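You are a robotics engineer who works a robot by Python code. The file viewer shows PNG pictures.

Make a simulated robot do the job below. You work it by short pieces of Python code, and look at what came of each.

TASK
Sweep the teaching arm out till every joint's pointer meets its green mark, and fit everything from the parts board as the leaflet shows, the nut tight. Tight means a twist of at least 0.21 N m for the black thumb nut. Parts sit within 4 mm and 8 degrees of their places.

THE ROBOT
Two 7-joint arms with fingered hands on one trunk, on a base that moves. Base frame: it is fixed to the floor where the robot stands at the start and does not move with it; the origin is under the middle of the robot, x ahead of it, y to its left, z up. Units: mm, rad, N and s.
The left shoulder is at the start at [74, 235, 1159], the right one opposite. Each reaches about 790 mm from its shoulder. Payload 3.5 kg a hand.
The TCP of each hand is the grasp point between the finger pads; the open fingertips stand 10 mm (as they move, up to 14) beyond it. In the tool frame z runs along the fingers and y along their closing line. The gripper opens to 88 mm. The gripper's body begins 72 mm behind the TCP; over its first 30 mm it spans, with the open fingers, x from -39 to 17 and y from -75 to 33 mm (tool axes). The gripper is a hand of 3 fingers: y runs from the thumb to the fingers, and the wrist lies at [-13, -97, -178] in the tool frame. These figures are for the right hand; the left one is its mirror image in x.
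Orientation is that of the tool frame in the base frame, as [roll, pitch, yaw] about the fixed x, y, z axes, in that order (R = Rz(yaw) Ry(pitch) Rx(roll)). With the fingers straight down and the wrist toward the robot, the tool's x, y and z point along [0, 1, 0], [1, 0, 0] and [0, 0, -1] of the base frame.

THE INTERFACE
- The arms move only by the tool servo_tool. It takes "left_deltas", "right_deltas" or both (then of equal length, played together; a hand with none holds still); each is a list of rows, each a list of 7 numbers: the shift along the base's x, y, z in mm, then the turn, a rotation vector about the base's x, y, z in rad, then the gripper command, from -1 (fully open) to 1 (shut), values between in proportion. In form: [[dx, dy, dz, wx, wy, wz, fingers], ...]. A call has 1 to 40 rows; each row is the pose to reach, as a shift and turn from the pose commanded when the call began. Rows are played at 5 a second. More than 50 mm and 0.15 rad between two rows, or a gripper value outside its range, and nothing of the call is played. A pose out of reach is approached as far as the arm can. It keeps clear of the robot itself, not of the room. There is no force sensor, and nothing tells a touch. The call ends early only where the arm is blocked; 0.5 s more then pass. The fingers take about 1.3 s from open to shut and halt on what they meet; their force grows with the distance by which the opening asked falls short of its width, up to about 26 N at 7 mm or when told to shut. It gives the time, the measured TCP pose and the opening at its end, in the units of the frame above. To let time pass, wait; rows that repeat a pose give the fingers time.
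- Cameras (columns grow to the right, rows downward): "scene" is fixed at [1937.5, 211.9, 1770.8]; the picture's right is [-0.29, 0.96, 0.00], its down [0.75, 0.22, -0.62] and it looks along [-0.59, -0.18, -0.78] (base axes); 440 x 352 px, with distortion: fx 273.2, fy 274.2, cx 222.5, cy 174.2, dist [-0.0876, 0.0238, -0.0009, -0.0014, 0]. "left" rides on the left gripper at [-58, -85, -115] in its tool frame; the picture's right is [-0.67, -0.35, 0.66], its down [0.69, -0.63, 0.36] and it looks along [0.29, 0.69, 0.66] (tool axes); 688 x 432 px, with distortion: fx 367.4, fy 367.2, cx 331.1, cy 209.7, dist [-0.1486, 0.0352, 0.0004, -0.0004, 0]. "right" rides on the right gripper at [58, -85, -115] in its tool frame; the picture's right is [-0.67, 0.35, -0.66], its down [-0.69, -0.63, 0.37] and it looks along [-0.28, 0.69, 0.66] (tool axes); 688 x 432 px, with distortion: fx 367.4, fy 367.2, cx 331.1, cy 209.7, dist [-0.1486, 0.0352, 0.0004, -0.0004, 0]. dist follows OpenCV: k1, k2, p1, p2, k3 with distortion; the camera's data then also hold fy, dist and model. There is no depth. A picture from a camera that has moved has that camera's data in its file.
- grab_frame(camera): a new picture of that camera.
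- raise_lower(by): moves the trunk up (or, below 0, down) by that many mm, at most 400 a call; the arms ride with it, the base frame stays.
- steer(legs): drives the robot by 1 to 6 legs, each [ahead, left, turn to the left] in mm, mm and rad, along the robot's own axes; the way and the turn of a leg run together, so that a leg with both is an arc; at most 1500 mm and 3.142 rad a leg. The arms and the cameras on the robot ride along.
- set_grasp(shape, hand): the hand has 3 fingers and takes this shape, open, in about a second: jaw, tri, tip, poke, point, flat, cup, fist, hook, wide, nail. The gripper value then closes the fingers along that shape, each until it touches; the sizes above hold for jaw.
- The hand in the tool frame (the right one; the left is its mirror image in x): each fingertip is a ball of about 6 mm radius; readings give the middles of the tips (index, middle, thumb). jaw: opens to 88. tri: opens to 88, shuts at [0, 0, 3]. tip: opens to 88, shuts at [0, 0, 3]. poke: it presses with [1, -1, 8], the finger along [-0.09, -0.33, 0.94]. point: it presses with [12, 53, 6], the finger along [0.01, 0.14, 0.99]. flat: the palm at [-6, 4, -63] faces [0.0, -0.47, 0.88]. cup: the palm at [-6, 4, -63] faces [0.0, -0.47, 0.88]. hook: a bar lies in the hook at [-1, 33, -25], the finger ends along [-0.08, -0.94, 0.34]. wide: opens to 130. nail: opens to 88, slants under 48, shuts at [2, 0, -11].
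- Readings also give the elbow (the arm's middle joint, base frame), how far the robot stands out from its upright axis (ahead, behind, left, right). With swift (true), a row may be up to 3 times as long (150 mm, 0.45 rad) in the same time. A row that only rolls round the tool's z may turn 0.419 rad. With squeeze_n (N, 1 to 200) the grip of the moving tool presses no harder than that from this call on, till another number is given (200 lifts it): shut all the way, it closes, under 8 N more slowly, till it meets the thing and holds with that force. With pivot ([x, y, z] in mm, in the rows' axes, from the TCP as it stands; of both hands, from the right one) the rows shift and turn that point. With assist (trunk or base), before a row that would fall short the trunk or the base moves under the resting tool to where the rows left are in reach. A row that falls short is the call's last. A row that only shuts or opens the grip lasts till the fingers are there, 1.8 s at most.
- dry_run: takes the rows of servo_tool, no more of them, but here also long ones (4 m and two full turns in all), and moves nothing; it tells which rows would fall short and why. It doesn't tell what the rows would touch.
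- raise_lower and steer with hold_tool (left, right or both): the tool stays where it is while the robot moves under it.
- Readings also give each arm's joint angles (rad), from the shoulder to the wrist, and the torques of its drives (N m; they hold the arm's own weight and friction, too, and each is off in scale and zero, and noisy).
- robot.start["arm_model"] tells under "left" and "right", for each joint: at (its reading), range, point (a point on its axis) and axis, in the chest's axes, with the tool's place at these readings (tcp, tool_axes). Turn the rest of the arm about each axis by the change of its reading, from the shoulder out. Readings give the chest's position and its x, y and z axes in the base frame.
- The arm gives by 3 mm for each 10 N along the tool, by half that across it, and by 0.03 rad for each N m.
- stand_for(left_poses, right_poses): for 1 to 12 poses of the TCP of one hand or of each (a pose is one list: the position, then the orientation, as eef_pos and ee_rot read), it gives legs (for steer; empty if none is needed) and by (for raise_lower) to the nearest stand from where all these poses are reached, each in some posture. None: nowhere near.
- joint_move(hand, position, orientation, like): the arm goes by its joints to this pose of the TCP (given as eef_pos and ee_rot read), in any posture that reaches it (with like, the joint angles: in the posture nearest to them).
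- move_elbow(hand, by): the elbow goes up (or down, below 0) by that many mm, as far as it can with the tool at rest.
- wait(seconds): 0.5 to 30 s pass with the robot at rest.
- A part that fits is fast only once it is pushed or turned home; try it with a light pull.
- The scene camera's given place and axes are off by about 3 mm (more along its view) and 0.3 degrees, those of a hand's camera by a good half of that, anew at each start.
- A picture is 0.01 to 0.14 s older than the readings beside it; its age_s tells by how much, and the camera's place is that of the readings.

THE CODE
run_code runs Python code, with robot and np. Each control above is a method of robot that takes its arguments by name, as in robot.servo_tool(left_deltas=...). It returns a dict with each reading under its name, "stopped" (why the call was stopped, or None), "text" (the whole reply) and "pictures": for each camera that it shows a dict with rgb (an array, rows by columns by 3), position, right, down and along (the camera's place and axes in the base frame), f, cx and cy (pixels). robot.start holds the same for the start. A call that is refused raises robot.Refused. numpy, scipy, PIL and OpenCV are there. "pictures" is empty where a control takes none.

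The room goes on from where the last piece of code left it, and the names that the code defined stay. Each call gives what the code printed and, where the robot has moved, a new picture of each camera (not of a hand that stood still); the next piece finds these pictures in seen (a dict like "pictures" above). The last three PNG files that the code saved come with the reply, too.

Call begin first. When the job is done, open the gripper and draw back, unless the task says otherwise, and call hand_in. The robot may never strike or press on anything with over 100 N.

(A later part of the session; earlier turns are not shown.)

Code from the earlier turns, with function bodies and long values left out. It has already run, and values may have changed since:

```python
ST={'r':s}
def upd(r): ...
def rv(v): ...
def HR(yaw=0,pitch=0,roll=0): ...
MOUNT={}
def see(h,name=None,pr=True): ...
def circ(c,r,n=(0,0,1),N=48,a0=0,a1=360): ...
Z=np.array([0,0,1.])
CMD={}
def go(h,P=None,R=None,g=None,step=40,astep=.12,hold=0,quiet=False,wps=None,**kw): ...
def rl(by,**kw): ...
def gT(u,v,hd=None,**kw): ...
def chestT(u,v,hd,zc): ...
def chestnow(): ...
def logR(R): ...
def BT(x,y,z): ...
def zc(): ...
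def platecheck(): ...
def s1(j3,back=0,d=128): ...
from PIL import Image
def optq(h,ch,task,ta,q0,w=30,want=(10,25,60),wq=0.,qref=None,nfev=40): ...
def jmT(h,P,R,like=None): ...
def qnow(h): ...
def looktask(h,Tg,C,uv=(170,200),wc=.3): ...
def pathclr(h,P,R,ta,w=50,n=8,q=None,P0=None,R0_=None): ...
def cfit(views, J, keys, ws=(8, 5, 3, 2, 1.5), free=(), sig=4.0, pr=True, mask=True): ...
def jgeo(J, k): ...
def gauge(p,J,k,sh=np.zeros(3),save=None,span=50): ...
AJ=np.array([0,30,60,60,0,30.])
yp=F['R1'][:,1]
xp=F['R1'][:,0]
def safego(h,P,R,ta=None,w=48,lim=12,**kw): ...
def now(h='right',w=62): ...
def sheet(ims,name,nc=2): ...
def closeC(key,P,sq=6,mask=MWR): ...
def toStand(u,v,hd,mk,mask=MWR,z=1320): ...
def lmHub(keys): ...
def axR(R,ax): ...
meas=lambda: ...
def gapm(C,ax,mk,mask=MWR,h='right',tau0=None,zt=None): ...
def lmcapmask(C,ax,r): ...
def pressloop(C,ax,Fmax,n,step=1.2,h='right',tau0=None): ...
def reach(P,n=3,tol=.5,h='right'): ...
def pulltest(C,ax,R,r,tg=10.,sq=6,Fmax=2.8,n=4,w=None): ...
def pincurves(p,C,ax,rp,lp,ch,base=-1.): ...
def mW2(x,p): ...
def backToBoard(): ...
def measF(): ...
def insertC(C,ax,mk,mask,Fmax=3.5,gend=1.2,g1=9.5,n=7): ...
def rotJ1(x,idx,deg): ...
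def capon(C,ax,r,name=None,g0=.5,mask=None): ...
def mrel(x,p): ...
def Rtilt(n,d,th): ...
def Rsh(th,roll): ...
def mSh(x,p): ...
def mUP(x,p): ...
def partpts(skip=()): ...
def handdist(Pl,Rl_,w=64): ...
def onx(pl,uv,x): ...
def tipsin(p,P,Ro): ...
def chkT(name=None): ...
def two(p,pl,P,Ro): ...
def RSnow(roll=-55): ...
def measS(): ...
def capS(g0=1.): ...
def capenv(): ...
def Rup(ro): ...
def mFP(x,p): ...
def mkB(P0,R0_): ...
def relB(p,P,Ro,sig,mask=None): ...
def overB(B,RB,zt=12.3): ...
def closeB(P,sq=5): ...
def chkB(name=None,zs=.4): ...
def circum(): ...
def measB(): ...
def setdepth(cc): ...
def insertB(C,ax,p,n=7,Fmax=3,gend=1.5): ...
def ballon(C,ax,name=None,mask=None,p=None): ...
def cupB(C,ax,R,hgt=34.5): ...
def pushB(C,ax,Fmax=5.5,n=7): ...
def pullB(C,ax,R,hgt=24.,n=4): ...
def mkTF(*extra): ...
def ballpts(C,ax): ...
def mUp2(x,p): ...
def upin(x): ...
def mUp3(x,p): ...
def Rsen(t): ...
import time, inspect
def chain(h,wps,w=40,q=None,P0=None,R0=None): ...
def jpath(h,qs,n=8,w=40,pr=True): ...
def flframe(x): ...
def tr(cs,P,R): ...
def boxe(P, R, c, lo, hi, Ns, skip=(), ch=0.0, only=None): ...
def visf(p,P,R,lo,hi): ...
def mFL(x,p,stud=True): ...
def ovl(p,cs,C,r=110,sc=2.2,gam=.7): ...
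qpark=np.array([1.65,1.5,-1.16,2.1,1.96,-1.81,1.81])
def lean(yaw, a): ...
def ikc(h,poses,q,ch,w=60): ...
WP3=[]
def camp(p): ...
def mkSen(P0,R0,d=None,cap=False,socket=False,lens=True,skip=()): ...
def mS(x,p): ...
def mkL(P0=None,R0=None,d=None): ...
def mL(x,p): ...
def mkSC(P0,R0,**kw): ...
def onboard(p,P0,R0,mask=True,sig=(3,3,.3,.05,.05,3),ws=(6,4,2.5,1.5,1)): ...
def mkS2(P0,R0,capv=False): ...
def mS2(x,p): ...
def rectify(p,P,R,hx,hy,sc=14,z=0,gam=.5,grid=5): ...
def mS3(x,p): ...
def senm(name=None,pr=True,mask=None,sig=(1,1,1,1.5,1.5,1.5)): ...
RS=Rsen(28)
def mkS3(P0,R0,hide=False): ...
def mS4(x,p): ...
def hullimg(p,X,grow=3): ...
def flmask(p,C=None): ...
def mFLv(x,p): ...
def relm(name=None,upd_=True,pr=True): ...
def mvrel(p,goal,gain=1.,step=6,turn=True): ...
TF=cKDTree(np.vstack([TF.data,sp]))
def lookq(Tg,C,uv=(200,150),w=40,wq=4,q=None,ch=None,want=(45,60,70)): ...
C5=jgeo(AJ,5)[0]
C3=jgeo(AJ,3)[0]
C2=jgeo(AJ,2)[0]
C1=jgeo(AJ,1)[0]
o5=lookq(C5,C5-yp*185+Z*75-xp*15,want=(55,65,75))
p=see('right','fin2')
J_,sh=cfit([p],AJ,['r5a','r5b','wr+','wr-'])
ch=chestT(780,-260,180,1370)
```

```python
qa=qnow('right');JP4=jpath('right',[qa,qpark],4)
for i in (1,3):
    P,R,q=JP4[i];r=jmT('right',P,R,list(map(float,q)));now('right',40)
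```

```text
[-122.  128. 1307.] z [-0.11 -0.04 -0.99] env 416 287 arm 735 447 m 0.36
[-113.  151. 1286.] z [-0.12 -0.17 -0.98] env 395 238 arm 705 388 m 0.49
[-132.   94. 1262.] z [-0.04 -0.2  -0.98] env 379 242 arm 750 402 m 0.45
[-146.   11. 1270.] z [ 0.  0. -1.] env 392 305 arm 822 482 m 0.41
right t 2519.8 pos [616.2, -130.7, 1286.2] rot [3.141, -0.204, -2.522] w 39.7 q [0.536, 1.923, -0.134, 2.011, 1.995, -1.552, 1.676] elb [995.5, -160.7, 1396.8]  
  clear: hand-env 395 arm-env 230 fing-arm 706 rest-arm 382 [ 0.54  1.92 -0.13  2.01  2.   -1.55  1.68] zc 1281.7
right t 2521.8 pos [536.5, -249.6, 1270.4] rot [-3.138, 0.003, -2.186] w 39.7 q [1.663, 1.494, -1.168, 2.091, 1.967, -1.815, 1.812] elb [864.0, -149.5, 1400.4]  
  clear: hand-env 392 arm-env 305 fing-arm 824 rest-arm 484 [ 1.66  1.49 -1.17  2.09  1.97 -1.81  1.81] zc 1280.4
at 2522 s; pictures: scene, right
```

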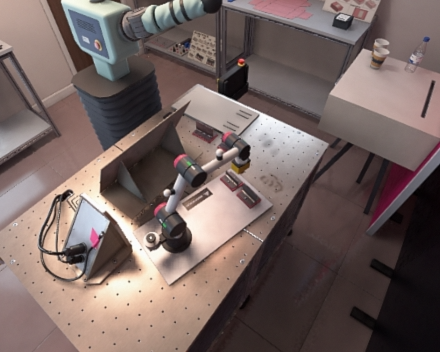

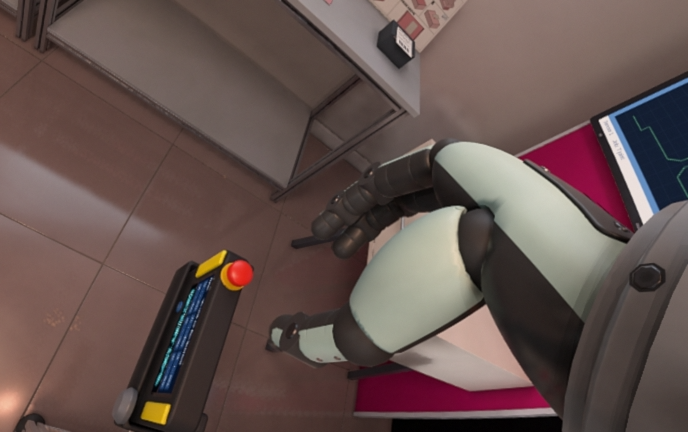

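```python
rl(1370-zc());gT(300,-420,180);gT(860,-420,180);gT(860,-280,180);print(zc(),CMD['right'][0],qnow('right'))
qn=np.array([1.1,2.1,-1.7,1.5,2.1,-1.5,1.6])
O={}
for nm,Tg,C,uv in [('J3',C3,C3+Z*230-yp*60+xp*40,(170,250)),('J2',C2,C2+xp*200+Z*250-yp*90,(190,230)),('J1',C1,C1-yp*160+Z*360+xp*60,(150,260))]:
    print(nm);O[nm]=lookq(Tg,C,uv=uv,q=qn,wq=3,want=(70,70,75))
```

```text
chest [ 327.69 -263.1  1371.7 ] 0.1 [-446.0, 8.0] [510.0, 258.0, 528.0, 552.0] None [-148.89 -505.24 1453.5 ] [-145.71   11.07 1358.3 ]
base [805.4, -812.5, 2.783] None t 2525.8
  T [ 303.04 -421.04] 180.0
base [1323.8, -1002.6, 2.791] None t 2529.2
  T [ 855.19 -417.55] 180.4
base [1371.1, -871.5, 2.788] None t 2531.4
  T [ 853.58 -278.19] 180.2
1372.3 [ 410.3    -8.34 1359.3 ] [ 1.6   1.46 -1.15  2.06  1.94 -1.81  1.8 ]
J3
cam [ 697.  514. 1413.] tcp [ 740.  546. 1267.] t 0.1 (219, 271) (74, 135) [ 1.19  2.28 -1.79  1.19  2.15 -1.13  1.75]
    path [  0.   143.49 266.67  72.24 135.09   0.08]
J2
cam [ 935.  424. 1270.] tcp [ 899.  521. 1155.] t 0.9 (63, 197) (127, 177) [-0.01  1.85 -2.28  1.12  1.31  1.51  1.15]
    path [135.17   4.12 127.2   48.63  86.5    0.02]
J1
cam [ 784.  391. 1301.] tcp [ 824.  492. 1189.] t 0.5 (101, 179) (80, 135) [ 0.76  2.45 -1.96  1.68  1.64 -0.22  1.11]
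    path [ 61.3   45.28 179.19  80.11 127.83   0.02]
at 2531 s; pictures: scene, right, left
```

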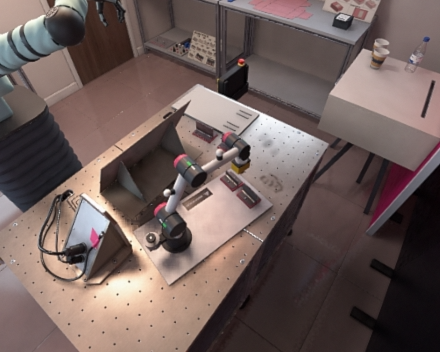

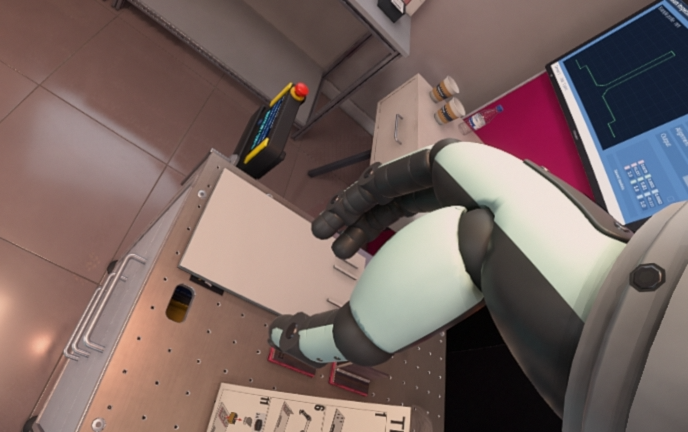

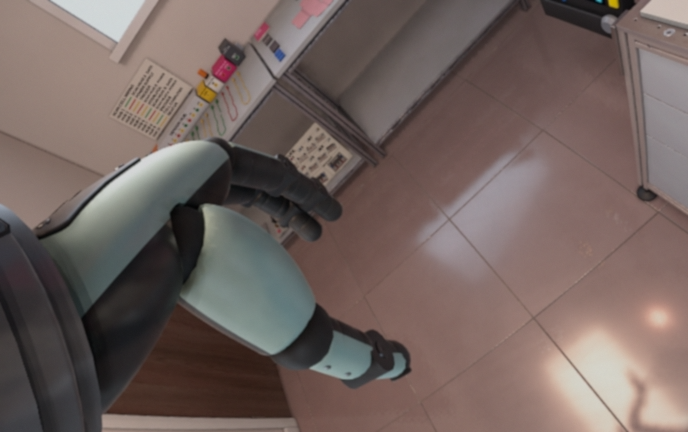

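```python
o=O['J3'];Rm=rv(logR(o['R']@CMD['right'][1].T)*.6)@CMD['right'][1]
chain('right',[((500,380,1330),Rm),(o['P']+[0,-10,10],o['R'])])
safego('right',[500,380,1330],Rm,w=40,lim=50,quiet=True);now('right',40)
safego('right',o['P']+[0,-10,10],o['R'],w=40,lim=50,quiet=True);now('right',40);p=see('right','fin3')
J_,sh=cfit([p],AJ,['el+','el-']);gauge(p,AJ,3,sh,'a.png')
```

```text
[ 500  380 1330] [  0.   175.81 288.74 201.11 241.21   0.41] [ 1.31  2.06 -1.34  1.59  1.85 -1.43  1.81]
[ 740.  536. 1277.] [  0.   173.55 276.35  70.63 134.38   0.23] [ 1.25  2.33 -1.77  1.25  2.09 -1.2   1.81]
path [  0.   175.05 288.65 201.11 241.21   0.41]
  clear: hand-env 178 arm-env 292 fing-arm 201 rest-arm 243 [ 1.23  2.06 -1.26  1.6   1.86 -1.42  1.82] zc 1372.5
path [  0.   173.73 278.65  71.56 134.27   0.22]
  clear: hand-env 219 arm-env 274 fing-arm 75 rest-arm 137 [ 1.24  2.32 -1.76  1.26  2.08 -1.2   1.83] zc 1373.7
loc n 0 0 tcp [ 735.48  539.37 1274.19] d [0. 0. 0.] [0. 0. 0.]
J [ 0. 30. 60. 60.  0. 30.] shift [-2.51 -0.99  4.11] n 80 in 0.71
J3 green -1.0 (w 15.5, 113) pointer -1.5 (w 9.5, 156) -> off -0.5 about axis view ang 9
at 2537 s; pictures: scene, right, left, a.png
```

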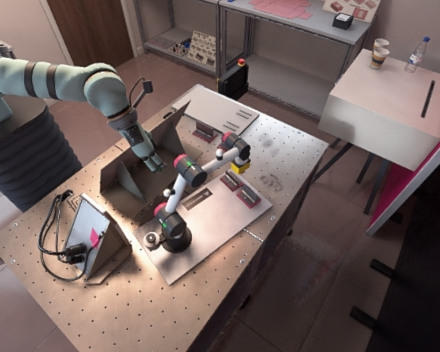

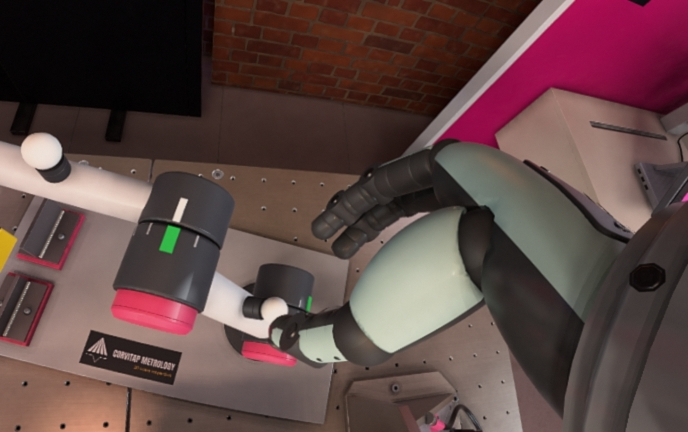

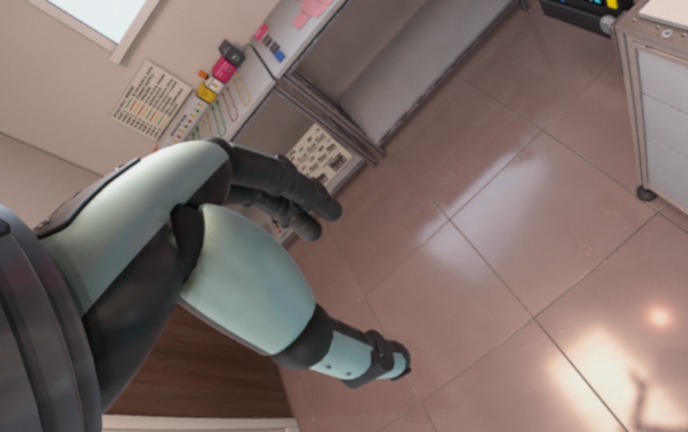

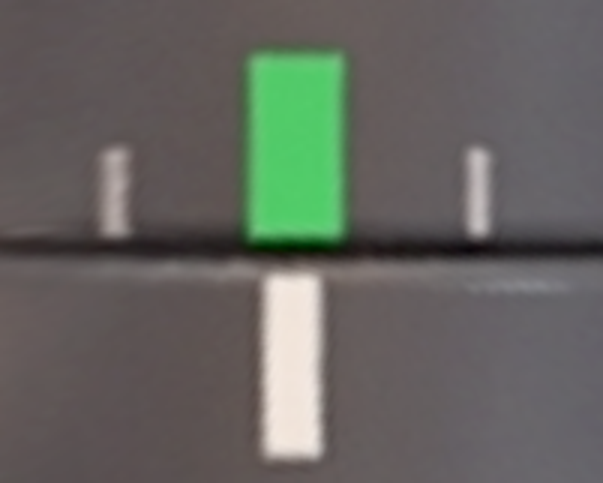

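```python
o=lookq(C2,C2+xp*150+Z*310-yp*70,uv=(130,250),wq=8,want=(70,70,75))
safego('right',o['P'],o['R'],w=40,lim=50,quiet=True);now('right',40);p=see('right','fin4')
J_,sh=cfit([p],AJ,['sh+','sh-']);gauge(p,AJ,2,sh,'a.png')
o=lookq(C1,C1-yp*165+Z*350+xp*50,uv=(130,260),wq=8,want=(70,70,75))
```

```text
cam [ 867.  474. 1320.] tcp [ 878.  472. 1165.] t 8.2 (52, 191) (134, 192) [ 0.75  2.45 -2.15  1.62  2.74 -0.43  1.52]
    path [  2.19  51.89 189.87  87.84 146.37   0.02]
path [  2.19  51.89 189.87  87.84 146.37   0.02]
  clear: hand-env 52 arm-env 190 fing-arm 130 rest-arm 188 [ 1.05  2.54 -2.2   1.59  2.31 -0.58  1.88] zc 1373.5
loc n 24 0 tcp [ 876.82  473.14 1164.03] d [ 0.37 -3.14 -0.05] [ 0.09 -0.08  0.  ]
J [ 0. 30. 60. 60.  0. 30.] shift [ 0.19 -1.69  2.39] n 83 in 0.66
J2 green 0.0 (w 14.5, 111) pointer 0.7 (w 9.0, 153) -> off 0.7 about axis view ang 38
cam [ 772.  396. 1292.] tcp [ 820.  498. 1186.] t 2.6 (100, 172) (74, 128) [ 0.85  2.45 -1.96  1.7   1.39 -0.38  1.39]
    path [  0.    58.7  172.37  73.92 127.63   0.04]
at 2539 s; pictures: scene, right, a.png
```

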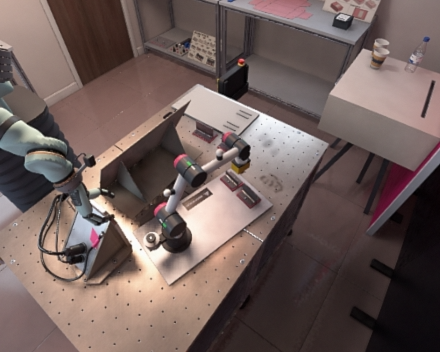

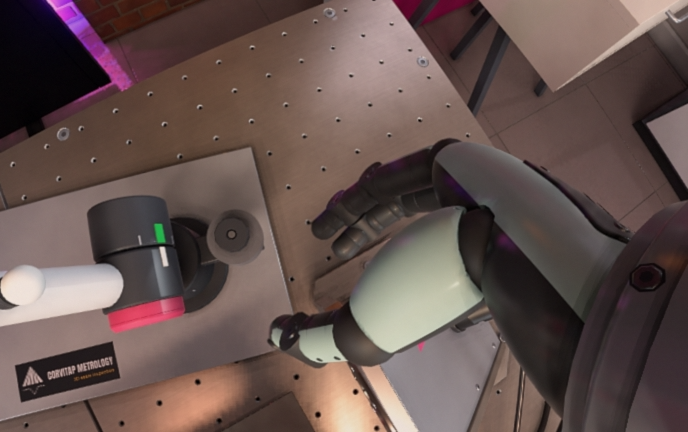

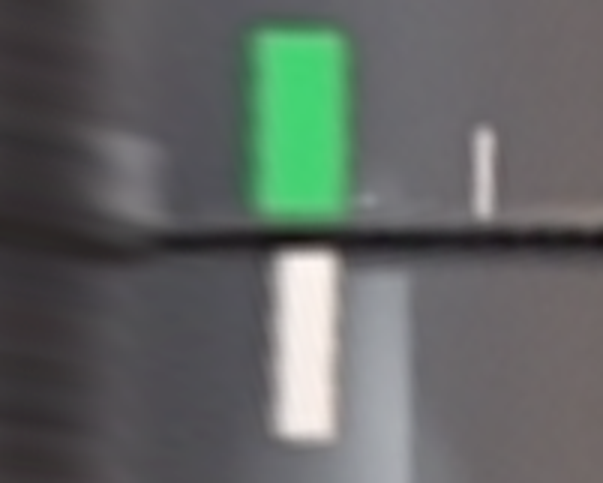

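```python
safego('right',o['P']+[0,0,8],o['R'],w=40,lim=50,quiet=True);now('right',40);p=see('right','fin5')
J_,sh=cfit([p],AJ,['base','tur']);gauge(p,AJ,1,sh,'a.png');ovl(p,[circ(C1,39.6,N=6)],C1+Z*20,70,6).save('b.png')
```

```text
path [  0.    59.66 179.98  78.97 134.35   0.04]
  clear: hand-env 107 arm-env 178 fing-arm 72 rest-arm 128 [ 0.76  2.43 -1.91  1.68  1.48 -0.34  1.33] zc 1371.8
loc n 5 0 tcp [ 818.86  500.22 1192.62] d [-0.15 -0.27  0.25] [-0.01  0.   -0.  ]
J [ 0. 30. 60. 60.  0. 30.] shift [  0.84   6.58 -13.56] n 38 in 0.71
J1 green -0.8 (w 3.0, 14) pointer 27.7 (w 5.0, 6) -> off 28.5 about axis view ang 16
at 2542 s; pictures: scene, right, a.png, b.png
```

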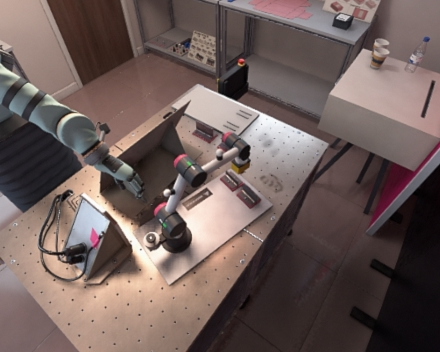

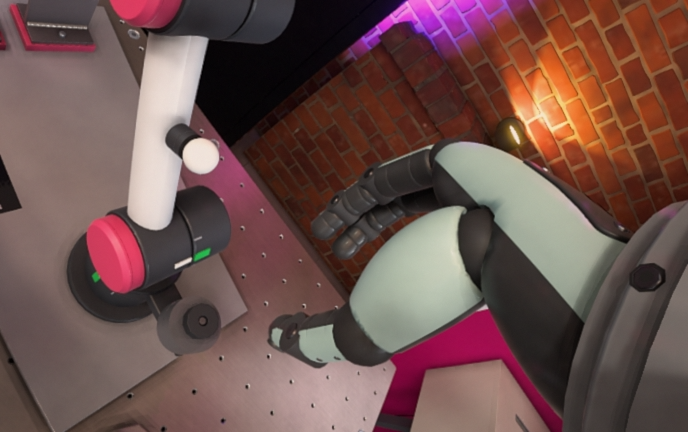

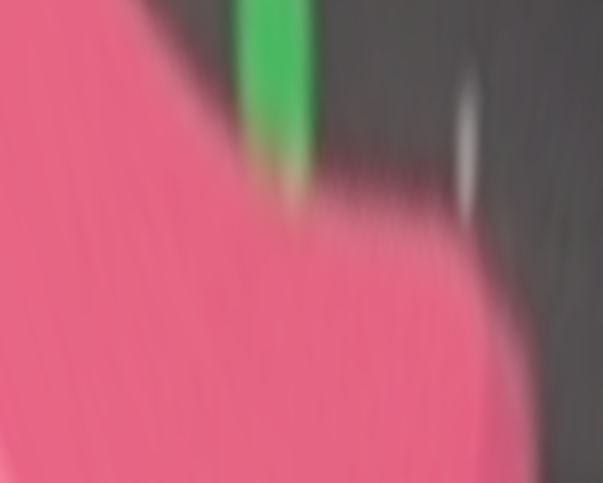

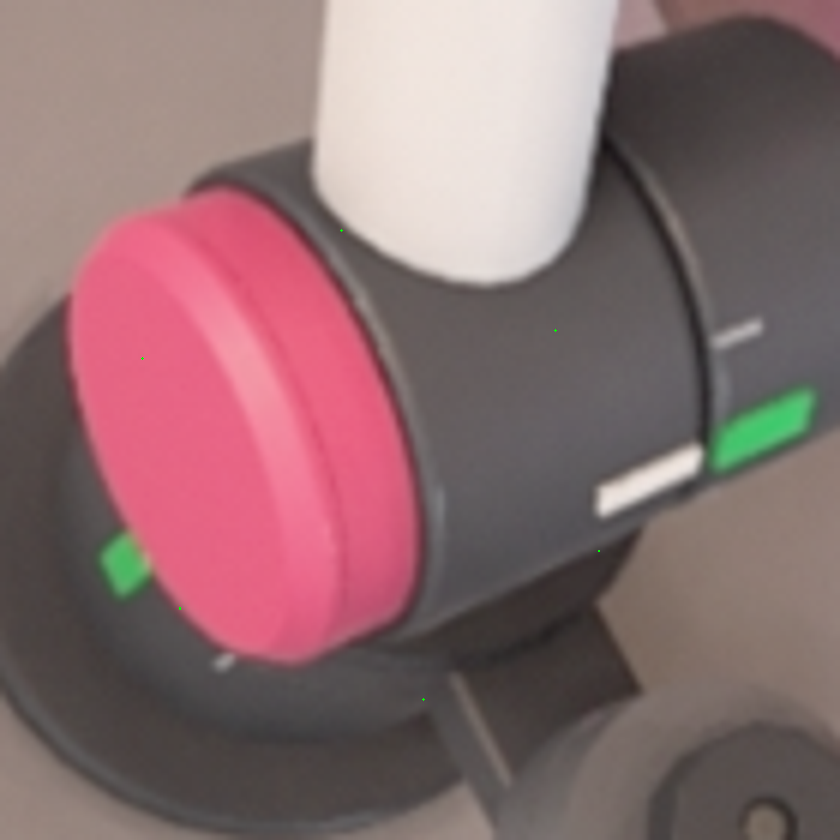

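```python
o=lookq(C1,C1-yp*235+Z*330+xp*60,uv=(150,230),wq=8,want=(55,60,70))
safego('right',o['P'],o['R'],w=40,lim=40,quiet=True);now('right',40);p=see('right','fin6')
gauge(p,AJ,1,np.zeros(3),'a.png');ovl(p,[circ(C1,39.6,N=6)],C1+Z*10,50,8).save('b.png')
```

```text
cam [ 764.  322. 1268.] tcp [ 766.  459. 1193.] t 1.7 (100, 164) (68, 93) [ 0.63  2.45 -1.68  1.92  1.06 -0.44  0.96]
    path [  0.    99.87 163.79  66.01  93.07   0.11]
path [  0.    99.87 163.79  66.01  93.07   0.11]
  clear: hand-env 98 arm-env 162 fing-arm 61 rest-arm 87 [ 0.68  2.43 -1.7   1.89  1.09 -0.45  0.91] zc 1371.9
loc n 7 0 tcp [ 765.1   462.54 1193.42] d [-1.48 -0.51  1.51] [0.04 0.01 0.05]
J1 green -1.5 (w 10.5, 94) pointer -1.2 (w 6.0, 149) -> off 0.3 about axis view ang 13
at 2545 s; pictures: scene, right, a.png, b.png
```

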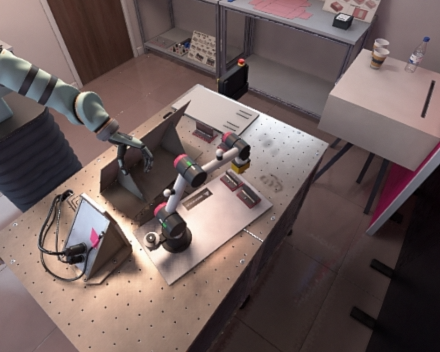

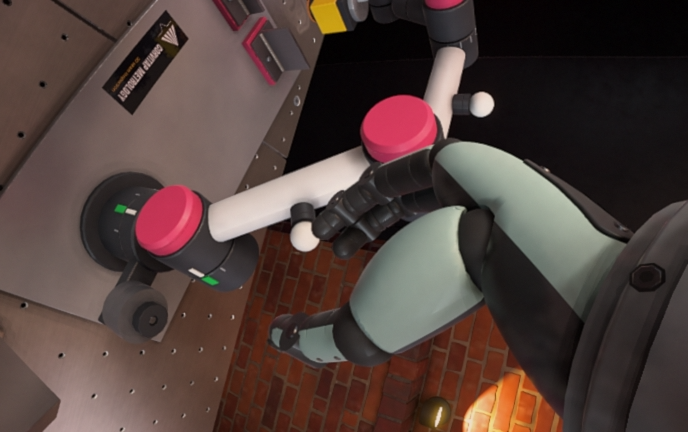

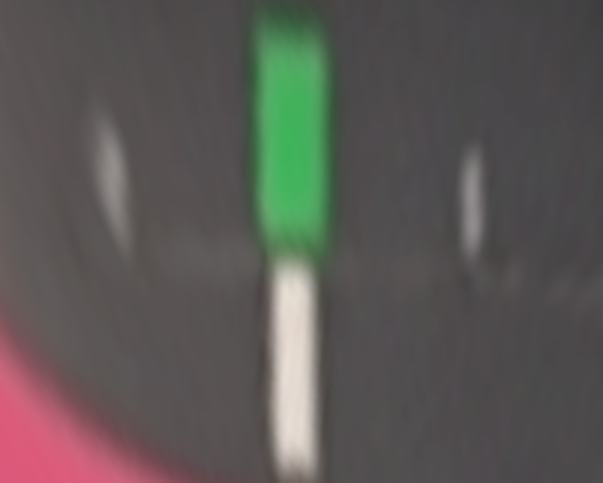

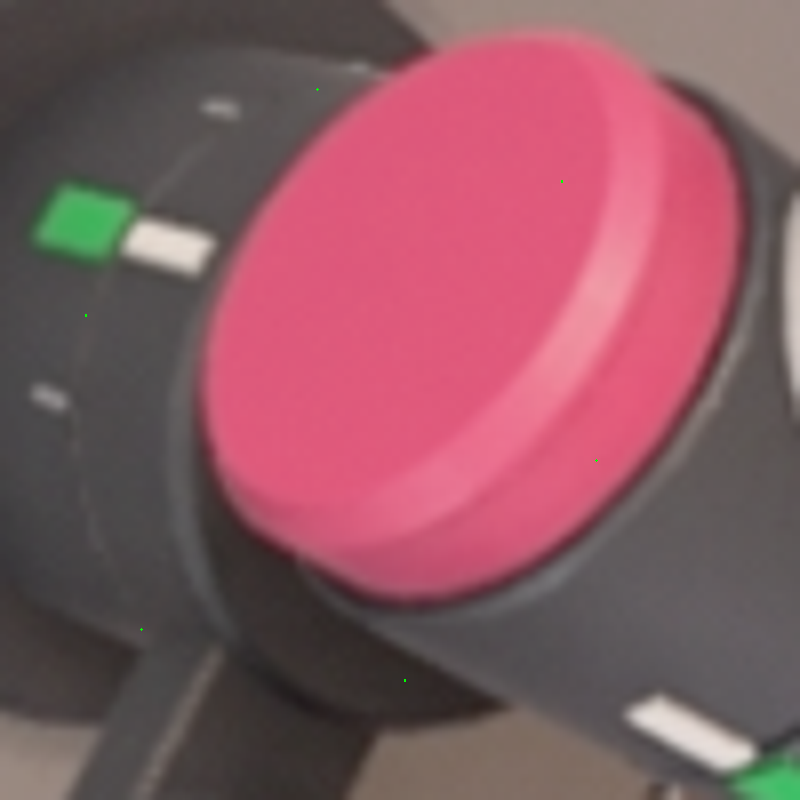

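```python
Rm2=rv(logR(HR(165)@CMD['right'][1].T)*.5)@CMD['right'][1]
wp=[((720,430,1290),CMD['right'][1]),((540,340,1320),Rm2),((430,150,1350),HR(165)),(BT(450,-270,zc()-10),HR(165))]
chain('right',wp)
for P,R in wp:
    safego('right',P,R,w=40,lim=45,quiet=True);now('right',40)
go('right',g=-1,hold=2,quiet=True);go('left',g=-1,hold=2,quiet=True)
upd(robot.wait(seconds=3));platecheck()
s1=robot.grab_frame(camera='scene')['pictures']['scene']['rgb'];s0=robot.start['pictures']['scene']['rgb']
sheet([Image.fromarray(s).resize((880,704),Image.BICUBIC) for s in(s0,s1)],'a.png',2)
print(ST['r']['right_grip_width'],ST['r']['left_grip_width'],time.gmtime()[3:5])
```

```text
[ 720  430 1290] [ 15.6  109.78 173.34  69.15  98.29   0.02] [ 0.86  2.55 -1.44  1.96  1.61 -0.9   0.61]
[ 540  340 1320] [  1.9  155.52 265.67 113.12 171.75   0.02] [ 0.89  2.22 -1.01  1.82  1.92 -1.2   0.73]
[ 430  150 1350] [  0.   162.84 269.73 253.94 293.01   0.36] [ 1.01  1.82 -0.69  1.95  1.93 -1.52  1.24]
[ 402.  -10. 1362.] [  0.   264.69 253.9  451.99 318.47   0.48] [ 1.39  1.35 -0.86  2.03  1.98 -2.04  1.89]
path [ 16.34 112.25 175.74  69.38  99.72   0.02]
Traceback (most recent call last):
  File "code425", line 5, in <module>
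    safego('right',P,R,w=40,lim=45,quiet=True);now('right',40)
    ~~~~~~^^^^^^^^^^^^^^^^^^^^^^^^^^^^^^^^^^^^
  File "code233", line 3, in safego
    if pc[0]>3 or pc[1:5].min()<lim: raise RuntimeError('path not clear')
                                     ^^^^^^^^^^^^^^^^^^^^^^^^^^^^^^^^^^^^
RuntimeError: path not clear
at 2545 s; pictures: none, as the robot has not moved
```

```python
JP5=jpath('right',[qnow('right'),qpark],6)
wp=[(P+[0,0,max(0,zz-P[2])],R) for (P,R,q),zz in zip(JP5,[1225,1260,1290,1320,1340,1350])]
chain('right',wp)
```

```text
[ 657.  411. 1166.] z [ 0.28  0.26 -0.92] env 58 147 arm 86 105 m 0.29
[ 562.  340. 1170.] z [ 0.19  0.14 -0.97] env 16 165 arm 184 193 m 0.45
[ 486.  255. 1199.] z [ 0.12  0.04 -0.99] env 66 218 arm 288 296 m 0.52
[ 436.  165. 1248.] z [ 0.08 -0.02 -1.  ] env 168 270 arm 391 336 m 0.48
[ 415.   77. 1308.] z [ 0.03 -0.03 -1.  ] env 277 279 arm 493 339 m 0.45
[ 419.   -3. 1372.] z [-0.03  0.   -1.  ] env 382 304 arm 588 364 m 0.41
[ 657.  411. 1225.] [  0.    93.94 168.11  59.14  93.36   0.12] [ 0.63  2.4  -1.35  1.93  1.53 -0.66  0.85]
[ 562.  340. 1260.] [  0.    90.96 210.36  97.53 139.71   0.18] [ 0.66  2.28 -1.04  1.93  1.76 -0.96  1.  ]
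[ 486.  255. 1290.] [  0.   103.41 257.43 205.82 236.99   0.3 ] [ 0.68  2.06 -0.72  1.92  1.86 -1.31  1.24]
[ 436.  165. 1320.] [  0.   148.73 250.63 313.36 318.91   0.53] [ 0.86  1.75 -0.57  1.94  1.91 -1.73  1.51]
[ 415.   77. 1340.] [  0.   223.89 235.91 415.57 304.97   0.51] [ 1.08  1.53 -0.62  2.    1.95 -1.95  1.73]
[ 419.   -3. 1372.] [  0.   304.48 237.03 509.73 306.76   0.43] [ 1.31  1.38 -0.71  2.09  2.02 -2.11  1.92]
at 2545 s; pictures: none, as the robot has not moved
```

```python
for P,R in wp:
    safego('right',P,R,w=40,lim=45,quiet=True);now('right',40)
go('right',g=-1,hold=2,quiet=True);go('left',g=-1,hold=2,quiet=True)
upd(robot.wait(seconds=3));platecheck()
s1=robot.grab_frame(camera='scene')['pictures']['scene']['rgb'];s0=robot.start['pictures']['scene']['rgb']
sheet([Image.fromarray(s).resize((880,704),Image.BICUBIC) for s in(s0,s1)],'a.png',2)
print(ST['r']['right_grip_width'],ST['r']['left_grip_width'],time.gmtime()[3:5])
```

```text
path [  0.    93.94 169.18  59.15  93.6    0.12]
  clear: hand-env 95 arm-env 206 fing-arm 87 rest-arm 130 [ 0.64  2.39 -1.36  1.91  1.55 -0.66  0.82] zc 1370.9
path [  0.    91.06 211.51  99.96 141.93   0.18]
  clear: hand-env 104 arm-env 254 fing-arm 195 rest-arm 227 [ 0.65  2.27 -1.03  1.9   1.78 -0.96  0.96] zc 1371.5
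path [  0.   104.01 258.6  208.73 239.58   0.3 ]
  clear: hand-env 143 arm-env 298 fing-arm 302 rest-arm 328 [ 0.73  2.04 -0.75  1.9   1.86 -1.33  1.23] zc 1372.4
path [  0.   150.37 253.88 315.9  322.32   0.54]
  clear: hand-env 214 arm-env 252 fing-arm 405 rest-arm 321 [ 0.88  1.75 -0.6   1.92  1.9  -1.7   1.49] zc 1371.3
path [  0.   225.79 239.5  417.94 308.84   0.51]
  clear: hand-env 295 arm-env 240 fing-arm 500 rest-arm 309 [ 1.09  1.54 -0.65  2.    1.94 -1.91  1.71] zc 1372.8
path [  0.   306.63 242.4  511.9  311.49   0.42]
  clear: hand-env 380 arm-env 260 fing-arm 586 rest-arm 333 [ 1.31  1.41 -0.73  2.09  2.   -2.06  1.88] zc 1372.8
plate moved [-0.3  -0.17  0.06]
86.3 83.4 (7, 1)
at 2564 s; pictures: scene, right, left, a.png
```

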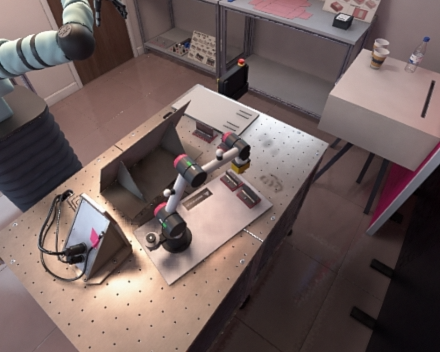

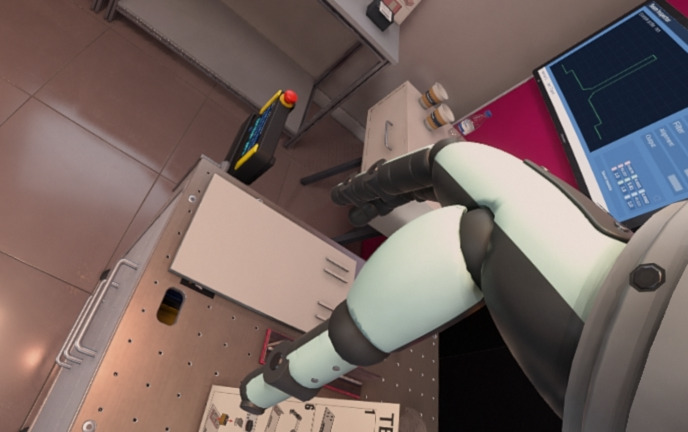

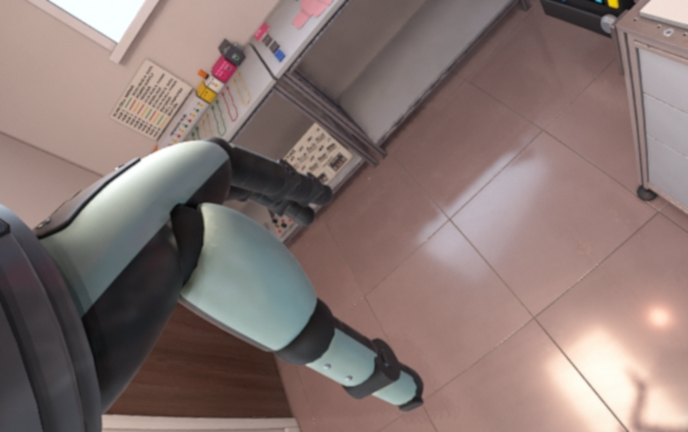

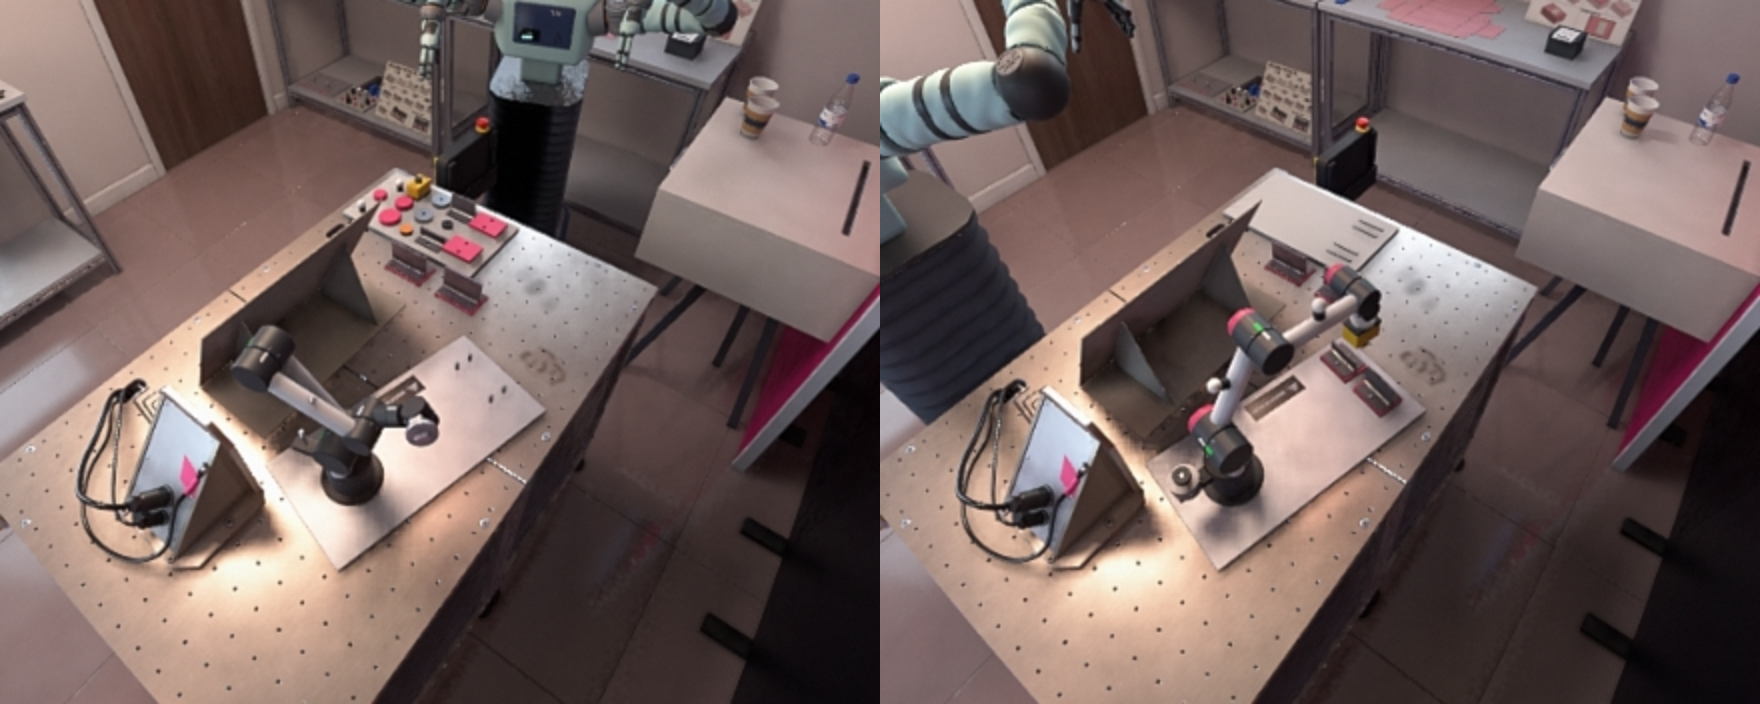

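Request:
hand_in()

```text
Handed in.
```

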